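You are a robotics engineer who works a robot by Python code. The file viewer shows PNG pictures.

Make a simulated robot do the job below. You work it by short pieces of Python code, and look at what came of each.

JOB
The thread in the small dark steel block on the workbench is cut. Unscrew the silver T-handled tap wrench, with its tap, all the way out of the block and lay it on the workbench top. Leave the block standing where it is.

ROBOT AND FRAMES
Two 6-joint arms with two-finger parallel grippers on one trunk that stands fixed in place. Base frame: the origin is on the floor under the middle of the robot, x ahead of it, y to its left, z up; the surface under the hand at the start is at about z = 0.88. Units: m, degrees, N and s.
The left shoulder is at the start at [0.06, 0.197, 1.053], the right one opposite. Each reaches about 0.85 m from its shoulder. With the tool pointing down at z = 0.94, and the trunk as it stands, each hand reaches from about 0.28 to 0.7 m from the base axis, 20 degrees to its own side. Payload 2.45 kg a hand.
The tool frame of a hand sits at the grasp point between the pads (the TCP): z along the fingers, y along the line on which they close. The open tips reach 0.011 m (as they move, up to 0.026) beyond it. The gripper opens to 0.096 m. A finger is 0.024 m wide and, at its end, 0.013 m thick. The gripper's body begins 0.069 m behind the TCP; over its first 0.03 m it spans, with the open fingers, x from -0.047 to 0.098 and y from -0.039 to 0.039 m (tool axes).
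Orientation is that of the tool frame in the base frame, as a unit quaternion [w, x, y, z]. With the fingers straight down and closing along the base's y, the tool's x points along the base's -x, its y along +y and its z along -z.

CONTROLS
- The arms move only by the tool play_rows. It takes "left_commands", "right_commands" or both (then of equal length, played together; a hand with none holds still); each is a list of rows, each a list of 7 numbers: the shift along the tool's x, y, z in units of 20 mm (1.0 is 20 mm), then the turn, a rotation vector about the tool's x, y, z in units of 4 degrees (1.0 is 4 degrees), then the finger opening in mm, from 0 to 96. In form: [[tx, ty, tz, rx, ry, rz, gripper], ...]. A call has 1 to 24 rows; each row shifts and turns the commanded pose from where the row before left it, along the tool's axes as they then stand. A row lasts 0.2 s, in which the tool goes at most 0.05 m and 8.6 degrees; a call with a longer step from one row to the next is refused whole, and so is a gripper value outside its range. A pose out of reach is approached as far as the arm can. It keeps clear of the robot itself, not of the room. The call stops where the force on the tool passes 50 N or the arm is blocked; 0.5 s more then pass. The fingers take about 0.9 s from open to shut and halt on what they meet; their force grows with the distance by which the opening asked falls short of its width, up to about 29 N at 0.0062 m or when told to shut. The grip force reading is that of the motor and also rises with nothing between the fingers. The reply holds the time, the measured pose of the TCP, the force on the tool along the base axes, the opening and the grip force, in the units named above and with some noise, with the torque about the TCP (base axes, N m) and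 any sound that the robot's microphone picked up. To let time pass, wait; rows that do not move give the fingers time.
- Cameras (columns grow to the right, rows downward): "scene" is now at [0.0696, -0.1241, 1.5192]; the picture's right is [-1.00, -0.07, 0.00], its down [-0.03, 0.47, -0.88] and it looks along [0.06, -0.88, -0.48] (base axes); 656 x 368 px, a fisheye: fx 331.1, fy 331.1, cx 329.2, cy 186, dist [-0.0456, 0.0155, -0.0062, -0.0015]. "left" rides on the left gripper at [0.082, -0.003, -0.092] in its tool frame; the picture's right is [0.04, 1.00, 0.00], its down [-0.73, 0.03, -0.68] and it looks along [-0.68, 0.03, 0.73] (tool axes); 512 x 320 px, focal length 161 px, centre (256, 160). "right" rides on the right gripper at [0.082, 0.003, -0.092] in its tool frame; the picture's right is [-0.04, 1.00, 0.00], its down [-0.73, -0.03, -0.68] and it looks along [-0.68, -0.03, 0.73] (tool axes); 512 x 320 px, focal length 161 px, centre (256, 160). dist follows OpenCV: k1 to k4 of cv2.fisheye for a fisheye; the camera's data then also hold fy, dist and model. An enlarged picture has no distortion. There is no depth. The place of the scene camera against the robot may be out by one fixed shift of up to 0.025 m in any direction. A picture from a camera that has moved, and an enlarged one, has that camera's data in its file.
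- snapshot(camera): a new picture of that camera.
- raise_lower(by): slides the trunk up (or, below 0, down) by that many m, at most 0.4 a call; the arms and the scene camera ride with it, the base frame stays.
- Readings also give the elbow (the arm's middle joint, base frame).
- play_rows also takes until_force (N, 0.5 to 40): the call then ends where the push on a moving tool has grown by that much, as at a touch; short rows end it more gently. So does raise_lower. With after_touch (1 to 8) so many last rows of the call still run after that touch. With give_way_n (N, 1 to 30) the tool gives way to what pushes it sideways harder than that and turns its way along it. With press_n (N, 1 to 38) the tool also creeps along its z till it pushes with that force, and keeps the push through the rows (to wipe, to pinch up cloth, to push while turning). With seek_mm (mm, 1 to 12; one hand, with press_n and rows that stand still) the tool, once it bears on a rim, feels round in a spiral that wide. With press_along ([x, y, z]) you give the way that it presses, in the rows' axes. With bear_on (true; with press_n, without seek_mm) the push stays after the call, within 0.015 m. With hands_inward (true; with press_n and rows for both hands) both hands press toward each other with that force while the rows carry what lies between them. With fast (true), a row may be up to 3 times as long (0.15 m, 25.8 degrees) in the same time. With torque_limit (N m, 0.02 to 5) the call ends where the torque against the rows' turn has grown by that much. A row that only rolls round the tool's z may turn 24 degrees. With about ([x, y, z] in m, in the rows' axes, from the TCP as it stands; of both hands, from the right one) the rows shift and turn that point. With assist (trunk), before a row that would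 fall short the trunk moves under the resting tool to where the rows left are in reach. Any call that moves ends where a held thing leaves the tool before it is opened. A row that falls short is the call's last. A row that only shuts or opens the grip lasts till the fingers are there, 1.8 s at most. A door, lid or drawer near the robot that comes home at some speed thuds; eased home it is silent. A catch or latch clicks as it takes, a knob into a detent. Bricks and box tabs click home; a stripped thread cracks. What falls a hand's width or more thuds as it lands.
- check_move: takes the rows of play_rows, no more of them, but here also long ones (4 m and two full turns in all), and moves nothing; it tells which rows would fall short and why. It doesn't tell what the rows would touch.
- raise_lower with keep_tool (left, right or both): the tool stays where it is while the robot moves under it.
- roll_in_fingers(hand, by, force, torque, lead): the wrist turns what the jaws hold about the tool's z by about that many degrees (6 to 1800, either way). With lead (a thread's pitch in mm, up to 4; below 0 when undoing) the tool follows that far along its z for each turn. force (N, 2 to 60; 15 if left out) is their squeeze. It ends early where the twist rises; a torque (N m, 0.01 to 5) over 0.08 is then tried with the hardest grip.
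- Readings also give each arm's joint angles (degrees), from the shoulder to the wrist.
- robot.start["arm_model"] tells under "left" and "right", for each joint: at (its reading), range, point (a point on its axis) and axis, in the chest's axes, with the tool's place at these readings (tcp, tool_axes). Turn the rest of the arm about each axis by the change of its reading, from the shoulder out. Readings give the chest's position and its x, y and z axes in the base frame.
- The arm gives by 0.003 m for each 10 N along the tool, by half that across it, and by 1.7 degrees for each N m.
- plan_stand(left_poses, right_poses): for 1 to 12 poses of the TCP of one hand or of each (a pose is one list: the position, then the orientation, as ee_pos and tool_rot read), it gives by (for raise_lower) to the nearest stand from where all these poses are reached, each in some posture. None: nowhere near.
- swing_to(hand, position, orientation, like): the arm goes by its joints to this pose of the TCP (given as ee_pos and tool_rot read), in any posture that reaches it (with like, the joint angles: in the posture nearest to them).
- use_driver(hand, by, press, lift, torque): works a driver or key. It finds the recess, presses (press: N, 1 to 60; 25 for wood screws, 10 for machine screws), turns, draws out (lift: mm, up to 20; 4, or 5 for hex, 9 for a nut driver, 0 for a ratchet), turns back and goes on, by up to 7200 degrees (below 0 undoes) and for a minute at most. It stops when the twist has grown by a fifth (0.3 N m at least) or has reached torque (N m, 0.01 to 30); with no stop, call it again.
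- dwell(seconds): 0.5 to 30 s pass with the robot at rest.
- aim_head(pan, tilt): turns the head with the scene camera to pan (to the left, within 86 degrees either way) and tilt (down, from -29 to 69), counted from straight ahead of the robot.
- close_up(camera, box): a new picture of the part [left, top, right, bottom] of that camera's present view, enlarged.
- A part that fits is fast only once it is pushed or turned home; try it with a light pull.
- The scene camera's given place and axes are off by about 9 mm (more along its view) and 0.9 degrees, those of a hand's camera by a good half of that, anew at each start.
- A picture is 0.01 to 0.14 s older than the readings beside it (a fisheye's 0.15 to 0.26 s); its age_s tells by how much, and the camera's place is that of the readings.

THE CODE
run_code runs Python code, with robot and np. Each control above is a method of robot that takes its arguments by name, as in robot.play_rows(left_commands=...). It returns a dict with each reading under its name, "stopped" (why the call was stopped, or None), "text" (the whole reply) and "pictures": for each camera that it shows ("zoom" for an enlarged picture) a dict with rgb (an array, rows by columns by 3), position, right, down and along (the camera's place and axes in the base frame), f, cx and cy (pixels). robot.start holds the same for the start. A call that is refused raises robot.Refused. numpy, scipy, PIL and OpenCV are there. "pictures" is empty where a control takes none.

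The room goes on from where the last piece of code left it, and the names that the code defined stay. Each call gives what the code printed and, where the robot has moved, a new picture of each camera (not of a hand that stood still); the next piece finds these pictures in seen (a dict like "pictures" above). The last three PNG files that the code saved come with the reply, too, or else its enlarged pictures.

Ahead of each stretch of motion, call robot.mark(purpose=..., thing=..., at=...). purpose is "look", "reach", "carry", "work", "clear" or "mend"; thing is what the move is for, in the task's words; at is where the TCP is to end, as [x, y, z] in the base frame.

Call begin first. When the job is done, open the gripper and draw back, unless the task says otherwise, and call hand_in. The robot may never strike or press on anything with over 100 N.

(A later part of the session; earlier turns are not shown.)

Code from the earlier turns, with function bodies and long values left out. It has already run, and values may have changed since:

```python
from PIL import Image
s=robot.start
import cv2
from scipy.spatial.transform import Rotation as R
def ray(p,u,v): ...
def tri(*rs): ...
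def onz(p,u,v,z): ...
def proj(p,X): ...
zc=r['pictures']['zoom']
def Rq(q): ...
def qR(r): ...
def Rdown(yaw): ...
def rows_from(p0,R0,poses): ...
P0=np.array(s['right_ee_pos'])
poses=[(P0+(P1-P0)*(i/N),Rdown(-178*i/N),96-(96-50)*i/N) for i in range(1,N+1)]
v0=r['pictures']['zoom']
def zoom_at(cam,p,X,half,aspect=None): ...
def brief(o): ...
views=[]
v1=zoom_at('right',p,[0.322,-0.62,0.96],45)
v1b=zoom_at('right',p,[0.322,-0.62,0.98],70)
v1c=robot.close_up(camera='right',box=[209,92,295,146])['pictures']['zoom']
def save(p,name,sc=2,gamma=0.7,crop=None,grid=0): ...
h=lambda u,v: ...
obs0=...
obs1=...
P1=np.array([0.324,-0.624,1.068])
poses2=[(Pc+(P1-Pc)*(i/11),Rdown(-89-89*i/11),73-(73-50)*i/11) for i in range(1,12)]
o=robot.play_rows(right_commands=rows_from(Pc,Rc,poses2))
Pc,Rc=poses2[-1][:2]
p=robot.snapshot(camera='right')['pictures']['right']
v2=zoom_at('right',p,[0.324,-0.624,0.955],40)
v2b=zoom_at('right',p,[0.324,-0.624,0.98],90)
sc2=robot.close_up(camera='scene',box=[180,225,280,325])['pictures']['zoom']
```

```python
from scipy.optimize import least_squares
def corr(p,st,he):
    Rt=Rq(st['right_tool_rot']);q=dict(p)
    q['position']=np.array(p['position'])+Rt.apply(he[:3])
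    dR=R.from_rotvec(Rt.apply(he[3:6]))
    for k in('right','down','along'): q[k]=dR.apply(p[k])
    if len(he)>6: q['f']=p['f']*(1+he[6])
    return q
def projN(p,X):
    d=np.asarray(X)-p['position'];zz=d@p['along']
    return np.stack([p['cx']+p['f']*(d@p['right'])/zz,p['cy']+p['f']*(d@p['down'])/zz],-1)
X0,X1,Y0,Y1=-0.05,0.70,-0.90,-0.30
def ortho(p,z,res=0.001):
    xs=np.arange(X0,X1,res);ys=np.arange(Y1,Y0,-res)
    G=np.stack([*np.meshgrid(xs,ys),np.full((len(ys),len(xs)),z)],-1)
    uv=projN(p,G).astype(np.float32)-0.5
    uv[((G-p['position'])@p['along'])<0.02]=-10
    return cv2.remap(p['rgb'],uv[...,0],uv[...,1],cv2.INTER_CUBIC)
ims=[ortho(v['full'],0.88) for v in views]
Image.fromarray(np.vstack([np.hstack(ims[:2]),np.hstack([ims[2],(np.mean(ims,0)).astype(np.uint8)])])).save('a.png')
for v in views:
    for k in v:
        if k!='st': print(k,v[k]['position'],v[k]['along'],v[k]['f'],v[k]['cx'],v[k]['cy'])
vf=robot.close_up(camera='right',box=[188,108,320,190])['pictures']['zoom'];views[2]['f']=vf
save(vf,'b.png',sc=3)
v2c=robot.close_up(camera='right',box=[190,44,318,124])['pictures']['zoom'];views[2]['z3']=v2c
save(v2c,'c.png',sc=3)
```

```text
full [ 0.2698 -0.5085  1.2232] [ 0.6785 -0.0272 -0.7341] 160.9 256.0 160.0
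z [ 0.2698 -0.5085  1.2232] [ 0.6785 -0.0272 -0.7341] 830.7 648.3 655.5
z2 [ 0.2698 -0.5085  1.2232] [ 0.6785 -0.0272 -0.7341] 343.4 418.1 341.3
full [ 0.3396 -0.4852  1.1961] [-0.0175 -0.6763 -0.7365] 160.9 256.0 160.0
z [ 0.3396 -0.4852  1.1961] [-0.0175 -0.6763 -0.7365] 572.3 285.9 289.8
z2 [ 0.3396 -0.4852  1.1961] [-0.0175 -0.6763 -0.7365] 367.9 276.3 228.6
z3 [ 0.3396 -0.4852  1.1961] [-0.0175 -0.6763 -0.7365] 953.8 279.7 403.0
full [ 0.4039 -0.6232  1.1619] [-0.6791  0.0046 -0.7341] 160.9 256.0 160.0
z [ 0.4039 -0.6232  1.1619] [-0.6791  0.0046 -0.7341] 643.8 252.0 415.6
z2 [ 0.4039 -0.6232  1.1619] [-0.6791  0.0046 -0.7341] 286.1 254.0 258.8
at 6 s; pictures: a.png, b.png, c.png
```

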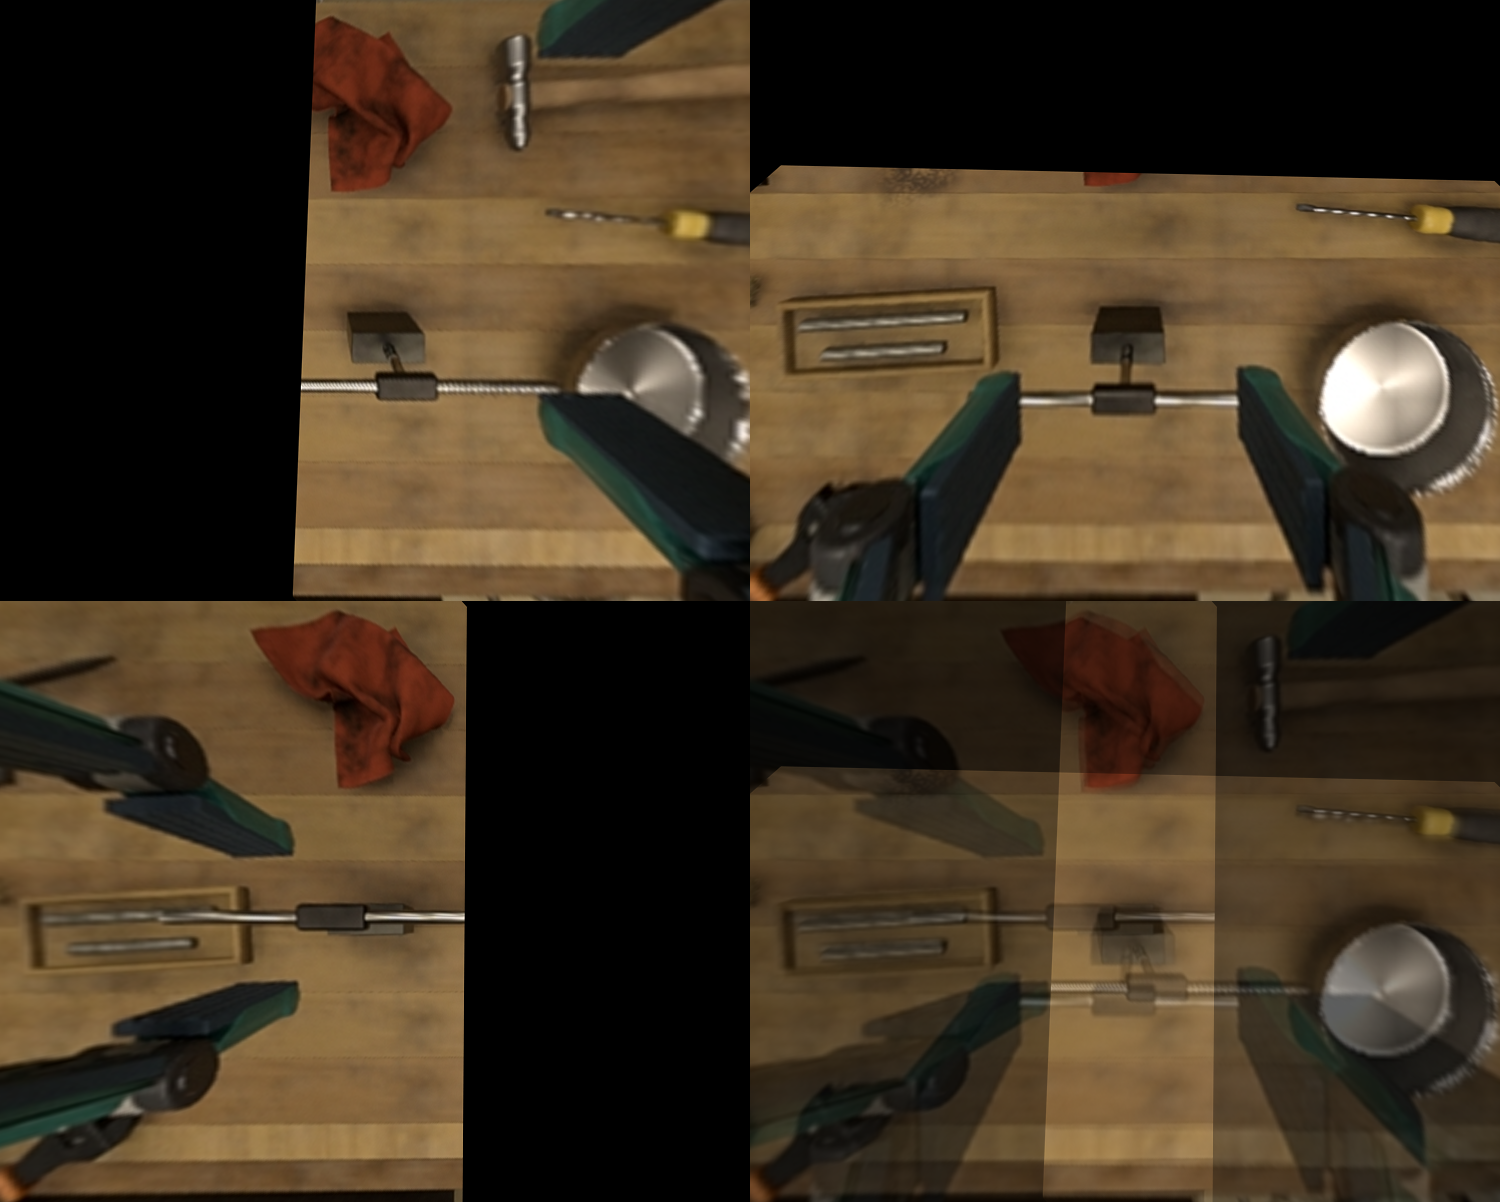

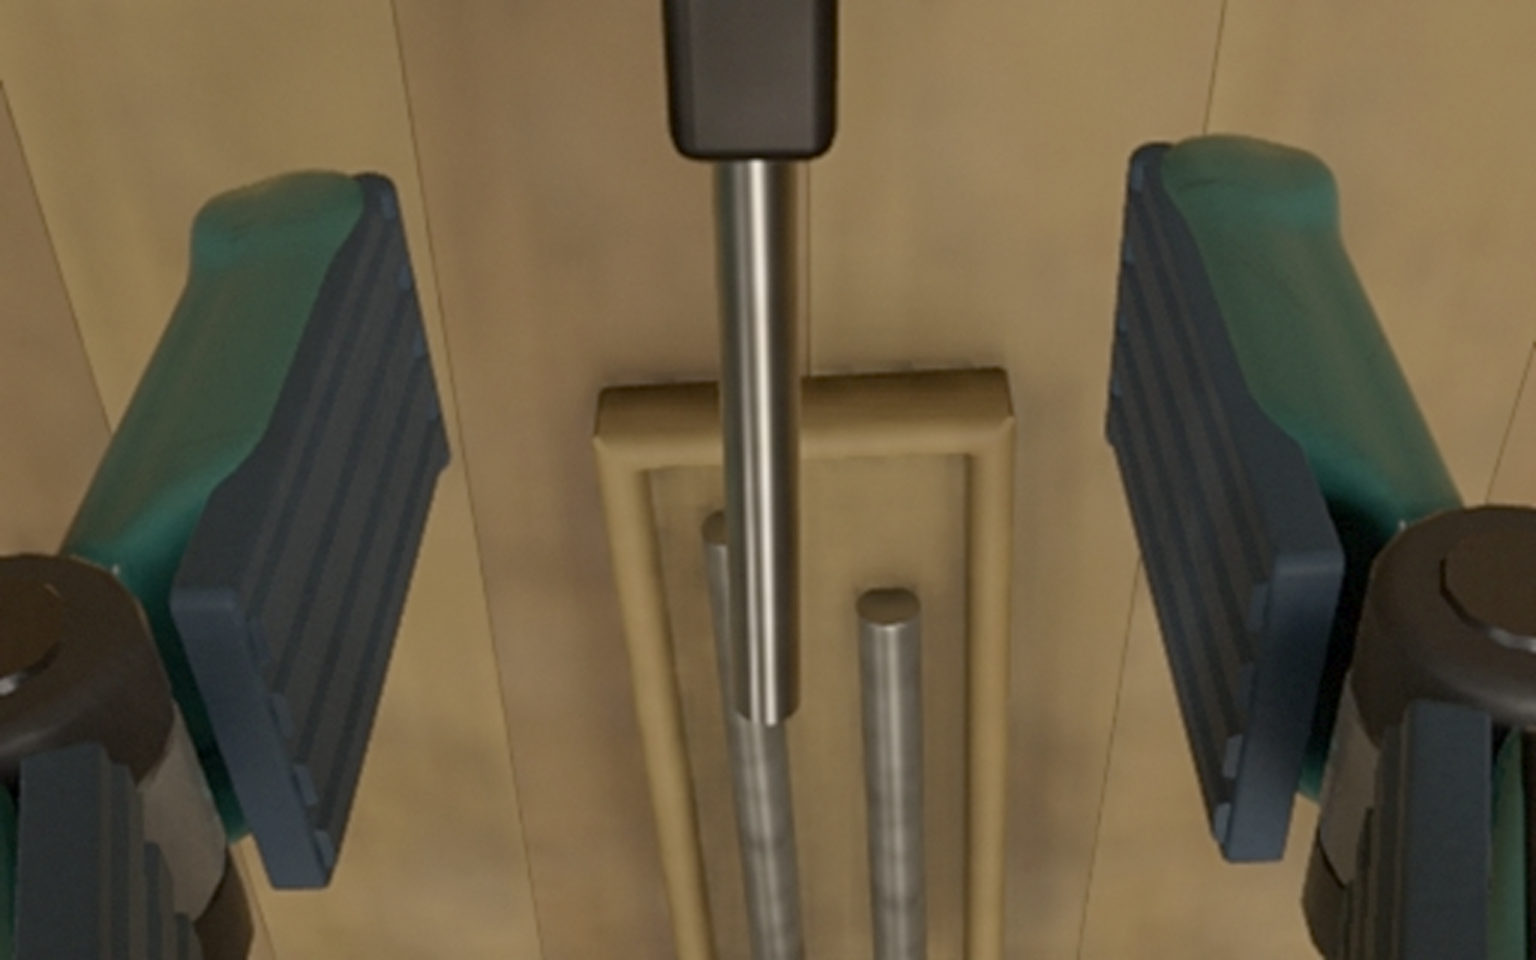

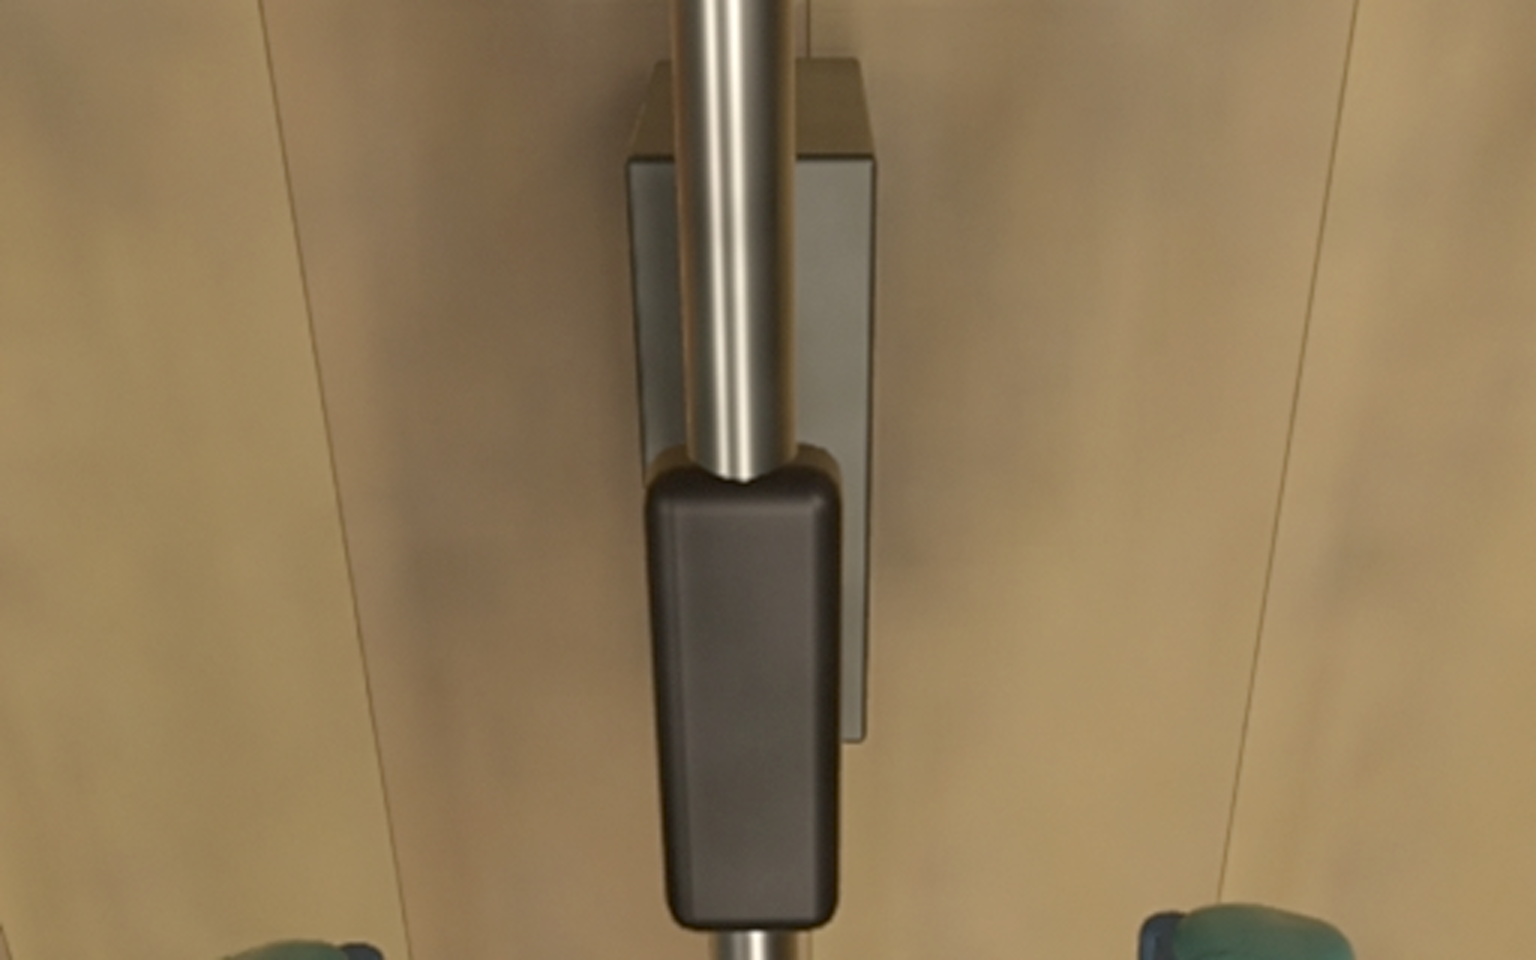

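```python
B=[(0,v0,2,{(1,1,1):(685,531),(-1,1,1):(562,72),(-1,-1,1):(386,82),(1,-1,1):(535,539),(1,1,0):(771,428),(-1,1,0):(678,28),(-1,-1,0):(534,36)}),
   (1,v1c,2,{(1,1,1):(726,202),(-1,1,1):(303,210),(-1,-1,1):(320,366),(1,-1,1):(721,358),(1,1,0):(703,44),(-1,1,0):(338,52)}),
   (2,v2c,3,{(1,1,1):(625,157),(1,-1,1):(877,154),(-1,-1,1):(866,742),(1,1,0):(657,61),(1,-1,0):(857,58)})]
S=[(0,v0,2,1,[(560,0),(567,32),(700,525),(731,640)]),(0,v0,2,0,[(962,0),(1024,430)]),(0,v0,2,2,[(155,0),(252,248),(403,620)]),
   (1,v1c,2,1,[(0,167),(305,160),(725,151),(1024,145)]),(1,v1b,1,0,[(0,27.5),(512,14.5)]),(1,v1,1,2,[(130,273.5),(440,267)]),
   (2,v2c,3,0,[(260,0),(412,960)]),(2,v2c,3,2,[(1358,0),(1218,900)]),(2,v2c,3,1,[(808,20)]),(2,vf,3,1,[(808,300)]),(2,vf,3,0,[(543,960)]),(2,vf,3,2,[(1081,960)])]
FP={(1,-1,0):(393,178),(1,1,0):(1131,151),(-1,-1,0):(450,460),(-1,1,0):(1106,435),(1,-1,1):(237,595),(1,1,1):(1274,560),(-1,-1,1):(327,886),(-1,1,1):(1230,860)}
def res(x,split=False):
    he=x[:6];bx,by,zt,yaw,L,W,H=x[6:13];sy=x[13:16];sa=x[16];fz=x[17:19];fw=x[19:21];fo=x[21:23];pv=x[23:41].reshape(3,6)
    r=[]
    for i,p,sc,ob in B:
        q=corr(p,views[i]['st'],he+pv[i])
        for k,uv in ob.items():
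            X=np.array([bx,by,zt])+R.from_euler('z',yaw).apply([k[0]*L/2,k[1]*W/2,k[2]*H])
            r+=list((projN(q,X)-np.array(uv)/sc)/0.7)
    for i,p,sc,j,pts in S:
        q=corr(p,views[i]['st'],he+pv[i])
        for uv in pts:
            X=onz(q,uv[0]/sc,uv[1]/sc,zt);r.append((X[1]-sy[j]-sa*(X[0]-0.32))/0.0004)
    q=corr(vf,views[2]['st'],he);st=views[2]['st']
    for k,uv in FP.items():
        X=np.array(st['right_ee_pos'])+Rq(st['right_tool_rot']).apply([k[0]*fw[k[2]],k[1]*fo[k[2]],fz[k[2]]])
        r+=list((projN(q,X)-np.array(uv)/3)/2.0)
    r+=list(he[:3]/0.003)+list(he[3:]/0.006)+list((fo-0.025)/0.0005)+list((fw-0.011)/0.002)+list(pv[:,:3].ravel()/0.0002)+list(pv[:,3:].ravel()/0.0005)
    return np.array(r)
x0=np.r_[np.zeros(6),0.324,-0.623,0.88,0,0.06,0.024,0.056,-0.562,-0.627,-0.693,0,0.02,-0.02,0.011,0.011,0.025,0.025,np.zeros(18)]
f=least_squares(res,x0,x_scale=0.001);sd=np.sqrt(np.diag(np.linalg.inv(f.jac.T@f.jac)))
print(f.x[:23]);print(sd[:23]);print(f.x[23:]);print(np.round(f.fun,1))
he=f.x[:6];pv=f.x[23:].reshape(3,6);BL=f.x[6:13].copy()
q0,q1,q2=[corr(p,views[i]['st'],he+pv[i]) for i,p,_,_ in B]
print('body top',tri(ray(q0,368/2,447/2),ray(q1,507/2,541/2),ray(q2,748/3,725/3)))
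# bar axis from planes in the views
def plane(q,a,b):
    o,d1=ray(q,*a);_,d2=ray(q,*b);n=np.cross(d1,d2);n/=np.linalg.norm(n);return n,n@o
qf=corr(vf,views[2]['st'],he+pv[2])
n1,c1=plane(q1,(0,526/2),(512,508/2))
o_,d1=ray(q2,733/3,0);_,d2=ray(qf,767/3,700/3);n2=np.cross(d1,d2);n2/=np.linalg.norm(n2);c2=n2@o_
for xx in(0.23,0.324,0.42):
    print(xx,np.linalg.solve(np.array([n1[1:],n2[1:]]),[c1-n1[0]*xx,c2-n2[0]*xx]))
```

```text
[-0.0376  0.0011 -0.0039  0.0387  0.0692  0.0288  0.3278 -0.6072  0.971
 -0.0178  0.0442  0.0191  0.0381 -0.5639 -0.6094 -0.6676 -0.031  -0.016
 -0.0459  0.0078  0.0072  0.0175  0.0178]
[0.0004 0.0002 0.003  0.0012 0.0017 0.0036 0.0002 0.0002 0.0032 0.0039
 0.0002 0.0001 0.0003 0.0002 0.0003 0.0005 0.0037 0.003  0.003  0.0002
 0.0002 0.0002 0.0002]
[ 0.0028 -0.0015  0.0003  0.0032  0.0011  0.003  -0.0036  0.0025  0.0032
 -0.0053  0.0023 -0.0001  0.0003 -0.005  -0.0035  0.0041 -0.0031 -0.0015]
[ -2.2 -16.4   2.   -8.4   4.9  -7.6  -1.9 -17.3   0.9   8.7   4.3  13.9
   1.3  15.1   3.4  -3.6  -7.2  -4.5  -4.4   8.3   3.8  10.9  13.   21.2
   2.8  20.6 -19.4  -9.4 -10.2  -9.6  -6.3   6.6  -7.2   9.4   3.7   9.4
  -6.2  -6.5  -2.7  -1.6   4.7   7.   11.5  13.5  19.2   4.1   5.9   8.2
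   9.7   1.7   9.3 -72.  -57.3  -2.8  -7.   26.9  28.6  -4.9  -6.  -12.8
  29.5   3.3   0.3   6.9  -0.9   3.6  -0.3   8.   -0.   -0.6  -0.8   2.1
   0.   -0.   -1.3   3.3   0.5 -12.5   0.4  -1.3   6.4  11.5   4.8 -15.
 -14.4  -1.6  -1.9  13.8  -7.3   1.5 -18.1  12.7  15.8   1.6 -25.1 -17.4
   6.5   2.2   5.9 -10.5   4.6  -0.1   8.3  -6.1  -3. ]
body top (array([ 0.3297, -0.609 ,  1.0579]), [0.0039, 0.0006, 0.0044])
0.23 [-0.6089  1.0519]
0.324 [-0.611   1.0491]
0.42 [-0.6131  1.0463]
at 6 s; pictures: none, as the robot has not moved
```

```python
S=[t for t in S if t[1] is not v1]
f=least_squares(res,x0,x_scale=0.001);sd=np.sqrt(np.diag(np.linalg.inv(f.jac.T@f.jac)))
print(f.x[:23]);print(sd[:23]);print(f.x[23:]);print(np.round(f.fun,1))
he=f.x[:6];pv=f.x[23:].reshape(3,6);BL=f.x[6:13].copy()
q0,q1,q2=[corr(p,views[i]['st'],he+pv[i]) for i,p,_,_ in B]
print('body top',tri(ray(q0,368/2,447/2),ray(q1,507/2,541/2),ray(q2,748/3,725/3)))
qf=corr(vf,views[2]['st'],he+pv[2])
n1,c1=plane(q1,(0,526/2),(512,508/2))
o_,d1=ray(q2,733/3,0);_,d2=ray(qf,767/3,700/3);n2=np.cross(d1,d2);n2/=np.linalg.norm(n2);c2=n2@o_
for xx in(0.23,0.324,0.42):
    print(xx,np.linalg.solve(np.array([n1[1:],n2[1:]]),[c1-n1[0]*xx,c2-n2[0]*xx]))
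for rr in ([[0,0,-0.005,0,0,-5.6,50]]*8,[[0,0,0,0,0,-5.6,50]]*8):
    try: print(robot.check_move(right_commands=rr)['text'])
    except Exception as e: print(e)
print(robot.snapshot(camera='right').keys())
```

```text
[-0.0088 -0.0005  0.     -0.0037  0.0097  0.0029  0.33   -0.6195  0.8891
 -0.0024  0.0581  0.0237  0.058  -0.562  -0.6253 -0.689  -0.0012  0.0219
 -0.02    0.0119  0.0116  0.0249  0.0264]
[0.0005 0.0003 0.003  0.0011 0.0016 0.0036 0.0003 0.0003 0.0034 0.0039
 0.0003 0.0001 0.0005 0.0002 0.0003 0.0006 0.0037 0.0031 0.003  0.0003
 0.0002 0.0002 0.0002]
[ 0.      0.0001  0.0001 -0.0002 -0.      0.     -0.0001 -0.0001 -0.
  0.0001 -0.0001 -0.0001  0.0001  0.     -0.0001 -0.      0.0002  0.0001]
[ 0.4 -0.1 -0.6  0.3  0.1 -0.5  1.  -1.2  0.1  0.1  1.   0.7 -1.1  0.3
  0.1 -0.1 -0.5  0.6  0.4  0.  -0.6  0.1 -0.3 -0.2  0.6 -0.1  0.7 -0.1
 -0.3  0.2 -0.3  1.3 -0.4 -1.   0.7 -0.5  0.  -0.6 -0.   0.2  0.3  1.4
 -0.4 -0.9  1.   0.2  0.3  0.1 -0.2  0.  -0.6 -0.8 -0.8  0.2  0.9 -0.3
  0.4  0.4 -0.8 -0.2  0.3 -0.  -0.3  0.1 -0.1  0.1 -0.   0.1  0.4  0.1
  0.   0.9  0.2 -1.1 -0.1 -2.9 -0.2  0.  -0.6  1.6  0.5 -0.2  2.8  0.5
  0.3  0.1  0.3  0.5 -0.3 -0.3 -0.1  0.4  0.  -0.4 -0.3 -0.   0.1  0.2
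 -0.2 -0.2 -0.   0.4  0.2]
body top (array([ 0.33  , -0.6196,  1.0101]), [0.0002, 0.0002, 0.0004])
0.23 [-0.6191  1.0057]
0.324 [-0.6193  1.0057]
0.42 [-0.6196  1.0058]
every row is in reach
every row is in reach
dict_keys(['stopped', 'text', 'taken', 'pictures'])
at 6 s; pictures: scene
```

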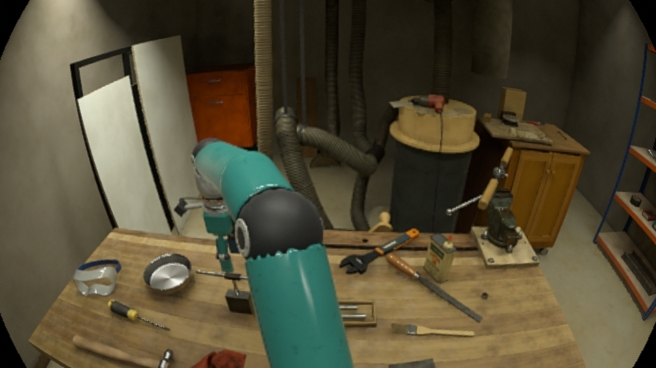

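```python
AX=np.array([0.330,-0.6195])
def cur(o): return np.array(o['right_ee_pos'],float),Rq(o['right_tool_rot'])
def line(o,P,Rt,g0,g1,n,ease=True):
    p0,r0=cur(o);w=(r0.inv()*Rt).as_rotvec();ps=[]
    for i in range(1,n+1):
        t=i/n;u=(0.5-0.5*np.cos(np.pi*t)) if ease else t
        ps.append((p0+(np.array(P)-p0)*u,r0*R.from_rotvec(w*u),g0+(g1-g0)*t))
    return rows_from(p0,r0,ps)
ZG=1.019
robot.mark(purpose='reach',thing='tap wrench',at=[*AX,ZG])
o=robot.play_rows(right_commands=line(o,[*AX,ZG],Rdown(-180.14),50,32,7),until_force=4); brief(o)
def look(box=[200,255,262,317]):
    global hp,sp
    hp=robot.close_up(camera='right',box=[176,70,336,170])['pictures']['zoom']
    sp=robot.close_up(camera='scene',box=box)['pictures']['zoom']
    save(hp,'a.png');save(sp,'b.png',sc=1.5)
look()
q=corr(hp,o,he);print('pred body top',projN(q,np.array([0.33,-0.6196,1.0101]))*2)
```

```text
t 9.0 pos [ 0.333  -0.6216  1.0198] yaw/tilt [179.89   0.11   0.11] F [0.7, 0.5, -0.3] T [0.03, -0.02, 0.0] open 0.0314 gf 0.0 j7 131.8 stop None
pred body top [487.468  481.2961]
at 9 s; pictures: scene, right, a.png, b.png
```

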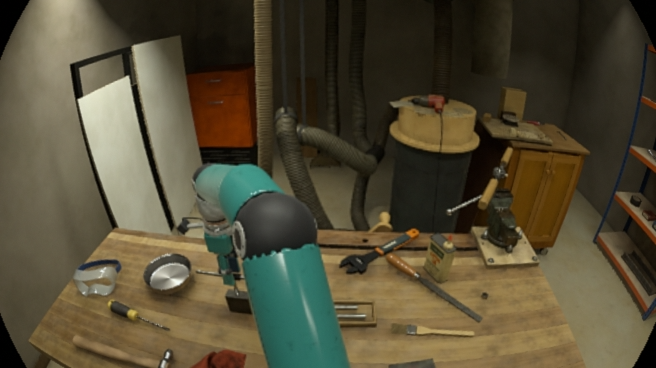

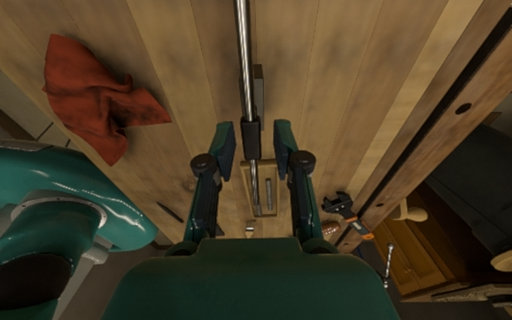

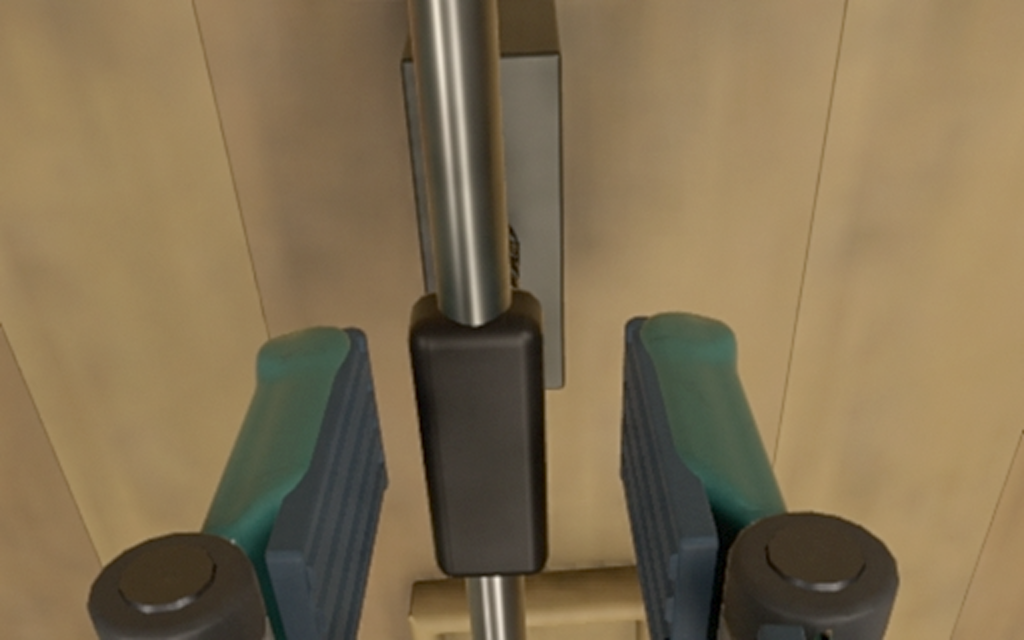

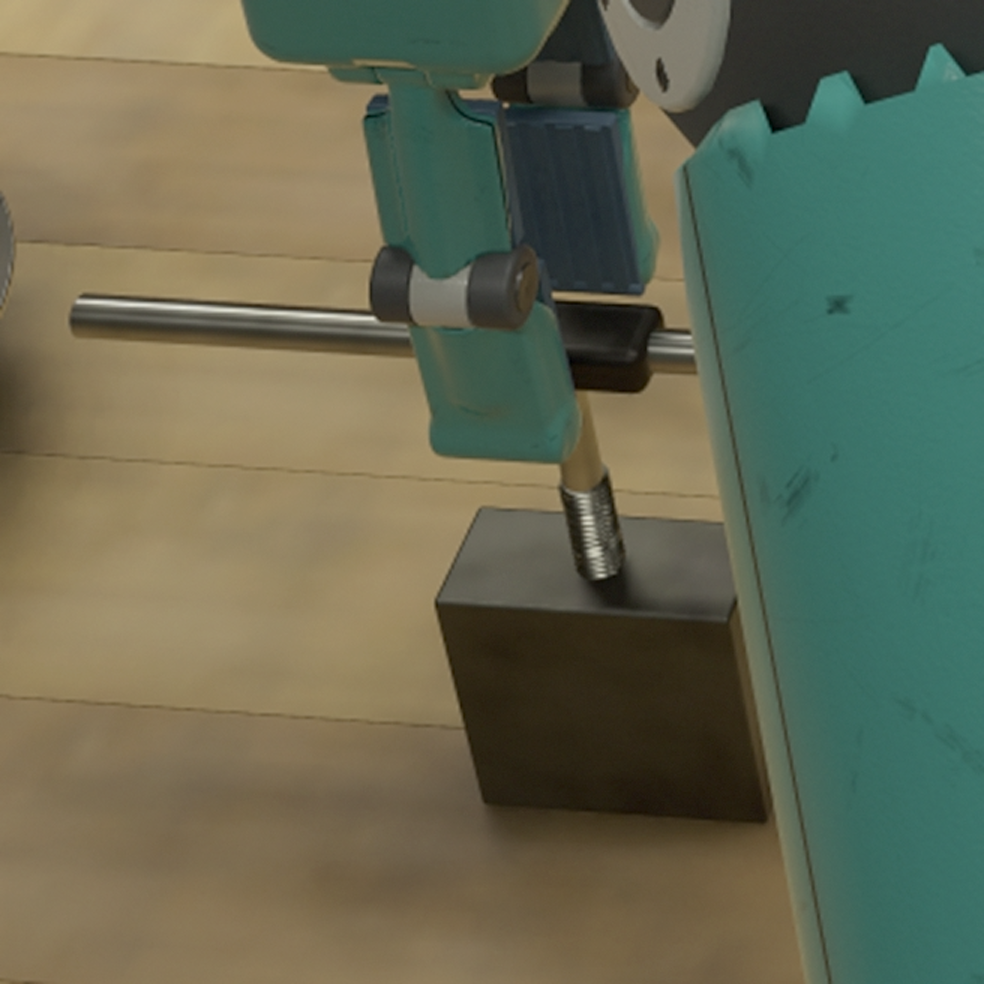

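```python
views.append(dict(st=o,full=seen['right'],z=hp))
M=s['arm_model']['right']
def fk(j,st=s):
    T=np.eye(4)
    pts=[]
    for a0,a,ax,pt in zip(M['at'],j,M['axis'],M['point']):
        ax=np.array(ax);pt=np.array(pt)
        pts.append(T[:3,:3]@pt+T[:3,3])
        if np.linalg.norm(ax)<0.5: continue
        Rm=R.from_rotvec(ax/np.linalg.norm(ax)*np.radians(a-a0)).as_matrix()
        A=np.eye(4);A[:3,:3]=Rm;A[:3,3]=pt-Rm@pt;T=T@A
    C=np.array(st['chest axes']).T;c=np.array(st['chest position'])
    return c+C@(T[:3,:3]@np.array(M['tcp'])+T[:3,3]),C@T[:3,:3]@np.array(M['tool_axes']).T,[c+C@p_ for p_ in pts]
for v in views:
    st=v['st'];p_,r_=cur(st)
    print('read',p_,'fk',fk(st['right_joint angles'],st)[0],'cam in tool',r_.inv().apply(v['z']['position']-p_),r_.inv().apply(v['z']['along']),'cam-implied',v['z']['position']-r_.apply([0.082,0.003,-0.092]))
print(o['text'])
print(seen['right']['position'],hp['position'])
q=corr(hp,o,he)
for k in [(1,1,1),(1,-1,1),(-1,-1,1)]:
    print(k,projN(q,np.r_[BL[:3]]+R.from_euler('z',BL[3]).apply([k[0]*BL[4]/2,k[1]*BL[5]/2,k[2]*BL[6]]))*2)
```

```text
read [ 0.3524 -0.5121  1.1293] fk [ 0.3516 -0.5105  1.1308] cam in tool [ 0.0826  0.0038 -0.0939] [-0.6784 -0.0286  0.7341] cam-implied [ 0.3518 -0.5113  1.1312]
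read [ 0.3368 -0.5656  1.1028] fk [ 0.3354 -0.5651  1.1045] cam in tool [ 0.0806  0.0041 -0.0931] [-0.6779 -0.0288  0.7347] cam-implied [ 0.338  -0.567   1.1039]
read [ 0.3206 -0.621   1.0703] fk [ 0.3222 -0.6214  1.071 ] cam in tool [ 0.0832  0.005  -0.0916] [-0.6786 -0.0277  0.7341] cam-implied [ 0.3218 -0.623   1.0699]
read [ 0.333  -0.6216  1.0198] fk [ 0.3319 -0.6208  1.0192] cam in tool [ 0.0811  0.0043 -0.0904] [-0.6797 -0.0258  0.733 ] cam-implied [ 0.3321 -0.6229  1.0182]
time: 9.0
left_ee_pos: [0.4646, -0.0494, 1.1431]
left_tool_rot: [0.0, 0.0, 1.0, 0.0]
left_ft_force: [1.1, 1.1, 0.1]
left_torque: [-0.02, 0.02, -0.02]
left_opening: 0.0959
left_grip_force: 0.1
left_joint angles: [-40.1, 39.7, 0.0, 62.4, -15.1, 91.0, 41.5]
left_elbow: [0.2436, 0.1323, 1.3264]
right_ee_pos: [0.333, -0.6216, 1.0198]
right_tool_rot: [-0.001, 1.0, -0.001, -0.001]
right_ft_force: [0.7, 0.5, -0.3]
right_torque: [0.03, -0.02, 0.0]
right_opening: 0.0314
right_grip_force: 0.0
right_joint angles: [50.8, 19.4, 0.0, 73.9, -13.3, 71.6, 131.8]
right_elbow: [0.1516, -0.4065, 1.2992]
right joints allow a turn about the tool's z of: [40.0, -300.0]
trunk travel left (down, up): [-0.528, 0.062]
chest position: [0.0005, 0.0007, 1.0505]
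chest axes: [[1.0, 0.0, -0.0005], [0.0, 1.0, 0.0001], [0.0005, -0.0001, 1.0]]
head pan, tilt: [-85.9, 28.4]
[ 0.4143 -0.6262  1.11  ] [ 0.4143 -0.6262  1.11  ]
(1, 1, 1) [401.3714  68.3503]
(1, -1, 1) [562.1356  61.0166]
(-1, -1, 1) [564.9457 398.2019]
at 9 s; pictures: none, as the robot has not moved
```

```python
T0=np.array([0.3513,-0.5108,1.1314])
d2=P1-P0; d3=d2+np.array([*AX,ZG])-np.array(views[2]['st']['right_ee_pos'])
CMD=[(T0,Rdown(0)),(T0+poses[10][0]-P0,Rdown(-89.05)),(T0+d2,Rdown(-178.05)),(T0+d3,Rdown(-180.14))]
# nominal camera in tool axes
Cn=np.mean([Rq(v['st']['right_tool_rot']).inv().apply(np.array([v['z'][k] for k in('right','down','along')])) for v in views],0)
Rcn=R.from_matrix(Cn.T);Cp=np.array([0.082,0.003,-0.092])
for v,c in zip(views,CMD):
    Rcam=R.from_matrix(np.array([v['z'][k] for k in('right','down','along')]).T)
    print(np.degrees((c[1].inv()*Rcam*Rcn.inv()).as_rotvec()),np.degrees((c[1].inv()*Rq(v['st']['right_tool_rot'])).as_rotvec()))
def cam(p,pose,he,dp=np.zeros(6)):
    P,Rt=pose;P=P+dp[:3];Rt=R.from_rotvec(dp[3:])*Rt
    m=(Rt*R.from_rotvec(he[3:6])*Rcn).as_matrix()
    return dict(p,position=P+Rt.apply(Cp+he[:3]),right=m[:,0],down=m[:,1],along=m[:,2])
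v3=robot.close_up(camera='right',box=[200,58,312,128])['pictures']['zoom']
v3f=robot.close_up(camera='right',box=[192,108,320,188])['pictures']['zoom']
save(v3,'a.png',sc=3);save(v3f,'b.png',sc=3)
```

```text
[ 0.0416  0.0131 -0.089 ] [ 0.      0.     -0.1146]
[ 0.2056  0.2204 -0.1408] [ 0.1607  0.1634 -0.1845]
[-0.0216  0.0086  0.0245] [0.     0.     0.0021]
[ 0.0498 -0.1935 -0.1172] [ 0.1145 -0.1147 -0.0254]
at 9 s; pictures: a.png, b.png
```

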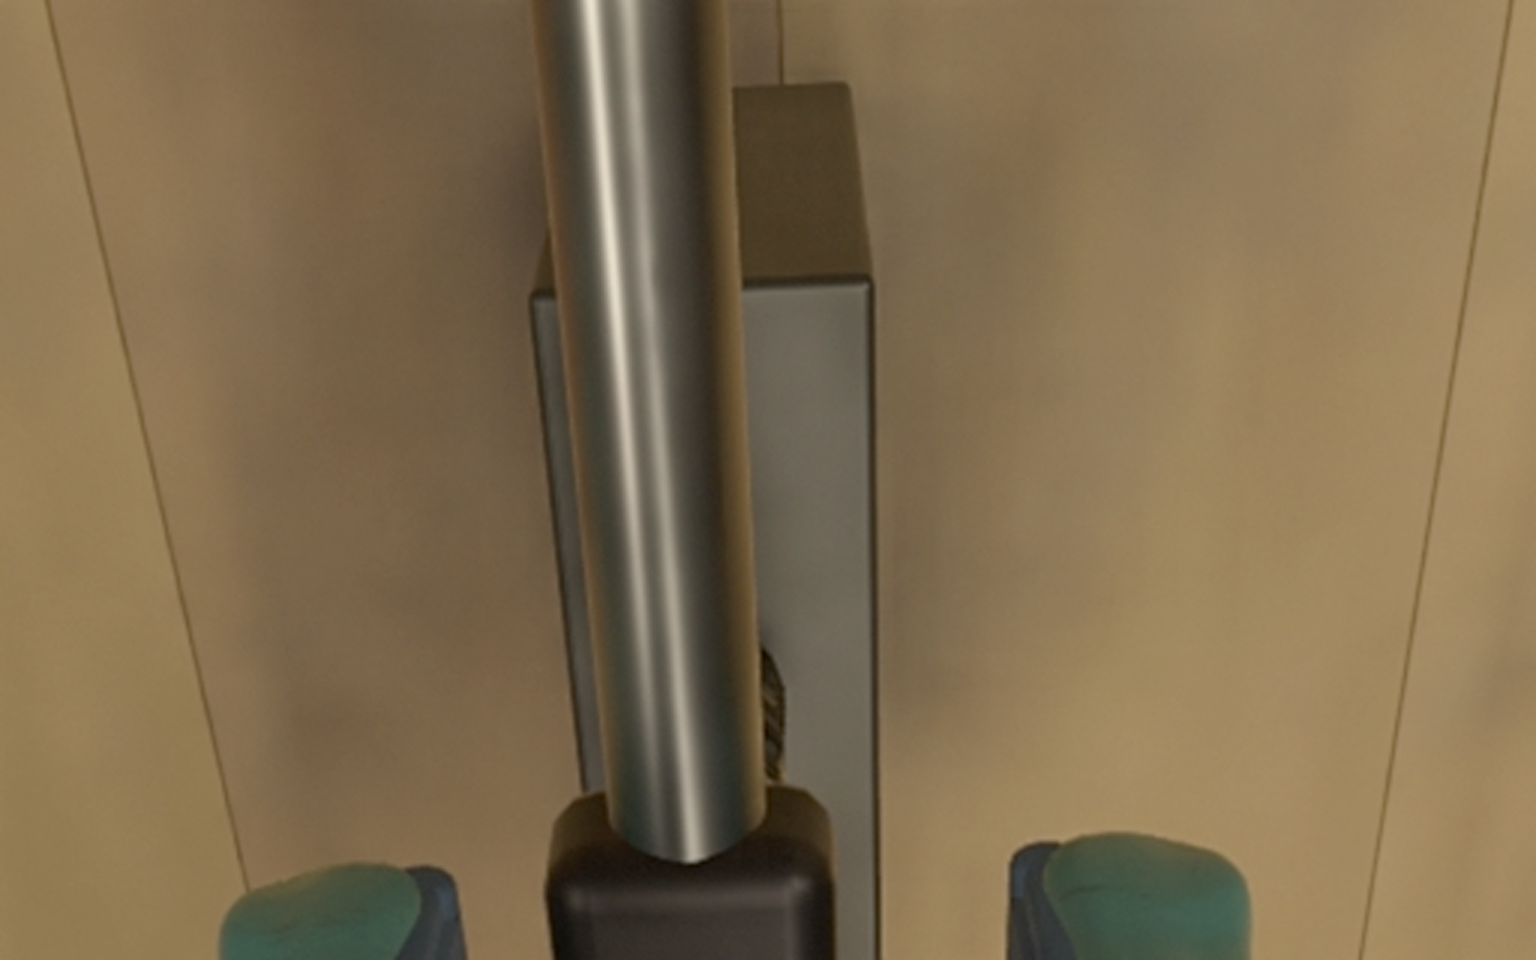

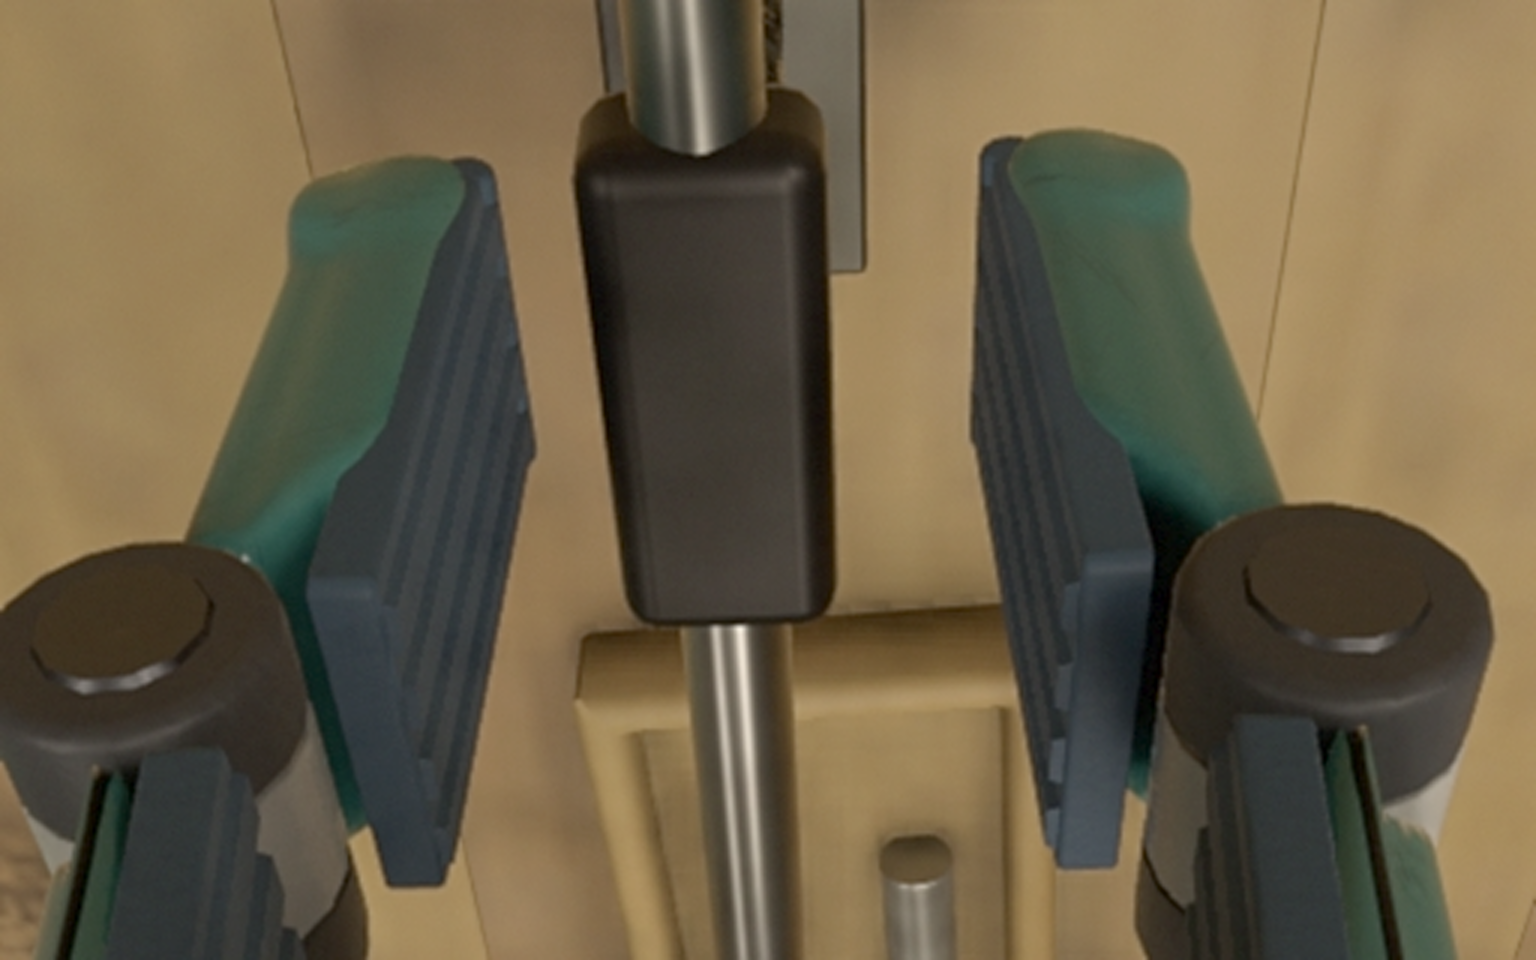

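```python
B4=B+[(3,v3,3,{(1,1,1):(528,290),(1,-1,1):(876,275),(1,-1,0):(849,81)}),(3,v3f,3,{(-1,-1,1):(867,271)})]
S4=S+[(3,v3,3,0,[(48,0),(245,880)]),(3,v3,3,2,[(1512,0),(1362,960)]),(3,v3,3,1,[(780,40)]),(3,v3f,3,0,[(490,950)]),(3,v3f,3,2,[(1260,410)])]
FP3={(1,-1,0):(494,161),(1,1,0):(979,143),(-1,-1,0):(537,455),(-1,1,0):(970,438),(1,-1,1):(373,584),(1,1,1):(1082,560),(-1,-1,1):(445,885),(-1,1,1):(1058,868)}
BT=[(0,v0,2,(368,447)),(1,v1c,2,(507,541)),(2,v2c,3,(748,725)),(3,v3f,3,(716,421))]
def res(x):
    he=x[:6];bx,by,zt,yaw,L,W,H=x[6:13];sy=x[13:16];sa=x[16];fz=x[17:19];fw=x[19:21];fo=x[21:23];dz,zb=x[23:25];pv=x[25:].reshape(4,6)
    r=[]
    for i,p,sc,ob in B4:
        q=cam(p,CMD[i],he,pv[i])
        for k,uv in ob.items():
            X=np.array([bx,by,zt])+R.from_euler('z',yaw).apply([k[0]*L/2,k[1]*W/2,k[2]*H])
            r+=list((projN(q,X)-np.array(uv)/sc)/0.7)
    for i,p,sc,uv in BT: r+=list((projN(cam(p,CMD[i],he,pv[i]),np.array([bx,by,zb]))-np.array(uv)/sc)/2)
    for i,p,sc,j,pts in S4:
        q=cam(p,CMD[i],he,pv[i])
        for uv in pts:
            X=onz(q,uv[0]/sc,uv[1]/sc,zt);r.append((X[1]-sy[j]-sa*(X[0]-0.32))/0.0004)
    for p,F,op,d in((vf,FP,0.0491,0),(v3f,FP3,0.0314,dz)):
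        q=cam(p,(np.zeros(3),R.identity()),he)
        for k,uv in F.items():
            r+=list((projN(q,np.array([k[0]*fw[k[2]],k[1]*(op/2+fo[k[2]]),fz[k[2]]+d]))-np.array(uv)/3)/1.5)
    r+=list(he[:3]/0.004)+list(he[3:]/0.008)+list(fo/0.001)+list((fw-0.012)/0.001)+[(fz[0]+dz-0.025)/0.001]+list(pv[:,:3].ravel()/0.0006)+list(pv[:,3:].ravel()/0.002)
    return np.array(r)
x0=np.r_[np.zeros(6),0.33,-0.62,0.888,0,0.058,0.024,0.058,-0.562,-0.627,-0.693,0,0.022,-0.02,0.012,0.012,0,0,0.002,1.01,np.zeros(24)]
f=least_squares(res,x0,x_scale=0.001);Cv=np.linalg.inv(f.jac.T@f.jac);sd=np.sqrt(np.diag(Cv))
print(f.x[:25]);print(sd[:25]);print(f.x[25:].reshape(4,6));print(np.round(f.fun,1))
he=f.x[:6];pv=f.x[25:].reshape(4,6);BL=f.x[6:13].copy();ZB=f.x[24];SY=f.x[13:17].copy()
off=np.r_[BL[:2],ZB]-(CMD[3][0]+pv[3,:3]);print('body top - TCP',off,'sd x',np.sqrt(Cv[6,6]+Cv[43,43]-2*Cv[6,43]))
q=cam(v3f,CMD[3],he,pv[3])
print('body width',onz(q,598/3,400/3,ZB-0.002),onz(q,832/3,400/3,ZB-0.002))
```

```text
[-0.0078  0.0016  0.0022 -0.0014  0.0097  0.0014  0.3302 -0.6201  0.88
 -0.0023  0.0594  0.0244  0.059  -0.5613 -0.6261 -0.6912 -0.0005  0.0233
 -0.0184  0.012   0.0116  0.0003  0.002   0.0016  1.0038]
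[0.0006 0.0003 0.0012 0.0013 0.0019 0.0031 0.0004 0.0004 0.0018 0.0036
 0.0003 0.0002 0.0006 0.0004 0.0004 0.0007 0.0034 0.001  0.001  0.0002
 0.0001 0.0002 0.0002 0.0002 0.0013]
[[ 0.0003 -0.0002 -0.0002 -0.0004 -0.0009  0.0002]
 [-0.0001  0.0003  0.0004  0.0015  0.0008  0.0019]
 [-0.0001  0.0006 -0.0001 -0.0001 -0.0013 -0.0011]
 [-0.0001 -0.0007 -0.0001 -0.0006  0.0014 -0.0006]]
[ 0.6 -0.  -0.6  0.4 -0.4 -0.4  0.7 -1.2  0.4  0.2  1.2  0.5 -1.5  0.2
  0.4 -0.2 -0.6  0.3  0.3  0.4 -0.4  0.5 -0.1 -0.5  0.2 -0.5  0.4 -0.2
 -0.7  0.2 -0.7  0.2 -0.2 -0.4  1.1  0.2  1.3  0.1 -1.2 -0.4  0.2  0.2
 -0.1  0.3 -0.   0.7  0.3  0.3 -0.2  0.3  0.4 -0.6  0.1 -0.5 -0.1  0.
  0.2  1.2 -0.3 -0.9  0.8  0.3  0.3  0.1 -0.2 -0.2 -0.8 -0.1 -0.3 -0.1
  0.7 -0.2  0.5  0.7 -1.1 -0.4  0.3  0.1  0.1 -0.2 -0.7  0.6 -0.1 -0.1
  0.1 -0.5  0.2 -0.2  0.1  0.4 -0.8 -0.   0.7  0.2  0.2 -0.1 -1.1  0.
 -0.   0.4  0.2  0.2  0.3 -0.4 -0.1  0.1  0.4 -0.   0.2  0.1  0.3 -0.1
 -0.4 -0.1 -2.   0.4  0.5 -0.2  1.2  0.2  0.3  2.  -0.  -0.4 -0.1  0.5
 -0.4 -0.3 -0.1  0.5  0.7 -0.2  1.  -0.1 -0.1 -1.1 -0.2 -0.2 -0.4  0.1
  0.7  0.4  0.9 -0.  -0.7 -0.5 -0.3  0.7 -0.3]
body top - TCP [-0.002   0.0018 -0.0149] sd x 0.0004106995607099693
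body width [ 0.3306 -0.6119  1.0018] [ 0.3298 -0.6277  1.0018]
at 9 s; pictures: none, as the robot has not moved
```

```python
C=dict(P=CMD[3][0].copy(),R=CMD[3][1],g=32)
def play(ps,**kw):
    global o
    o=robot.play_rows(right_commands=rows_from(C['P'],C['R'],ps),**kw)
    C['P'],C['R'],C['g']=np.array(ps[-1][0],float),ps[-1][1],ps[-1][2]
    brief(o);print('   cmd',C['P'],'fk',fk(o['right_joint angles'],o)[0],[l for l in o['text'].split('\n') if 'sound' in l or 'heard' in l])
    return o
Pg=C['P']+[-0.002,0.0018,-0.007];Rg=C['R']
robot.mark(purpose='reach',thing='tap wrench',at=list(map(float,Pg)))
play([(C['P']+(Pg-C['P'])*0.5,Rg,28),(Pg,Rg,25),(Pg,Rg,21),(Pg,Rg,17),(Pg,Rg,9)])
look()
```

```text
t 11.0 pos [ 0.33   -0.6208  1.0102] yaw/tilt [179.89   0.11   0.  ] F [-1.4, 0.6, 1.0] T [-0.02, 0.03, -0.03] open 0.0155 gf 28.9 j7 131.9 stop None
   cmd [ 0.3303 -0.6194  1.0118] fk [ 0.3296 -0.6194  1.0119] []
at 11 s; pictures: scene, right, a.png, b.png
```

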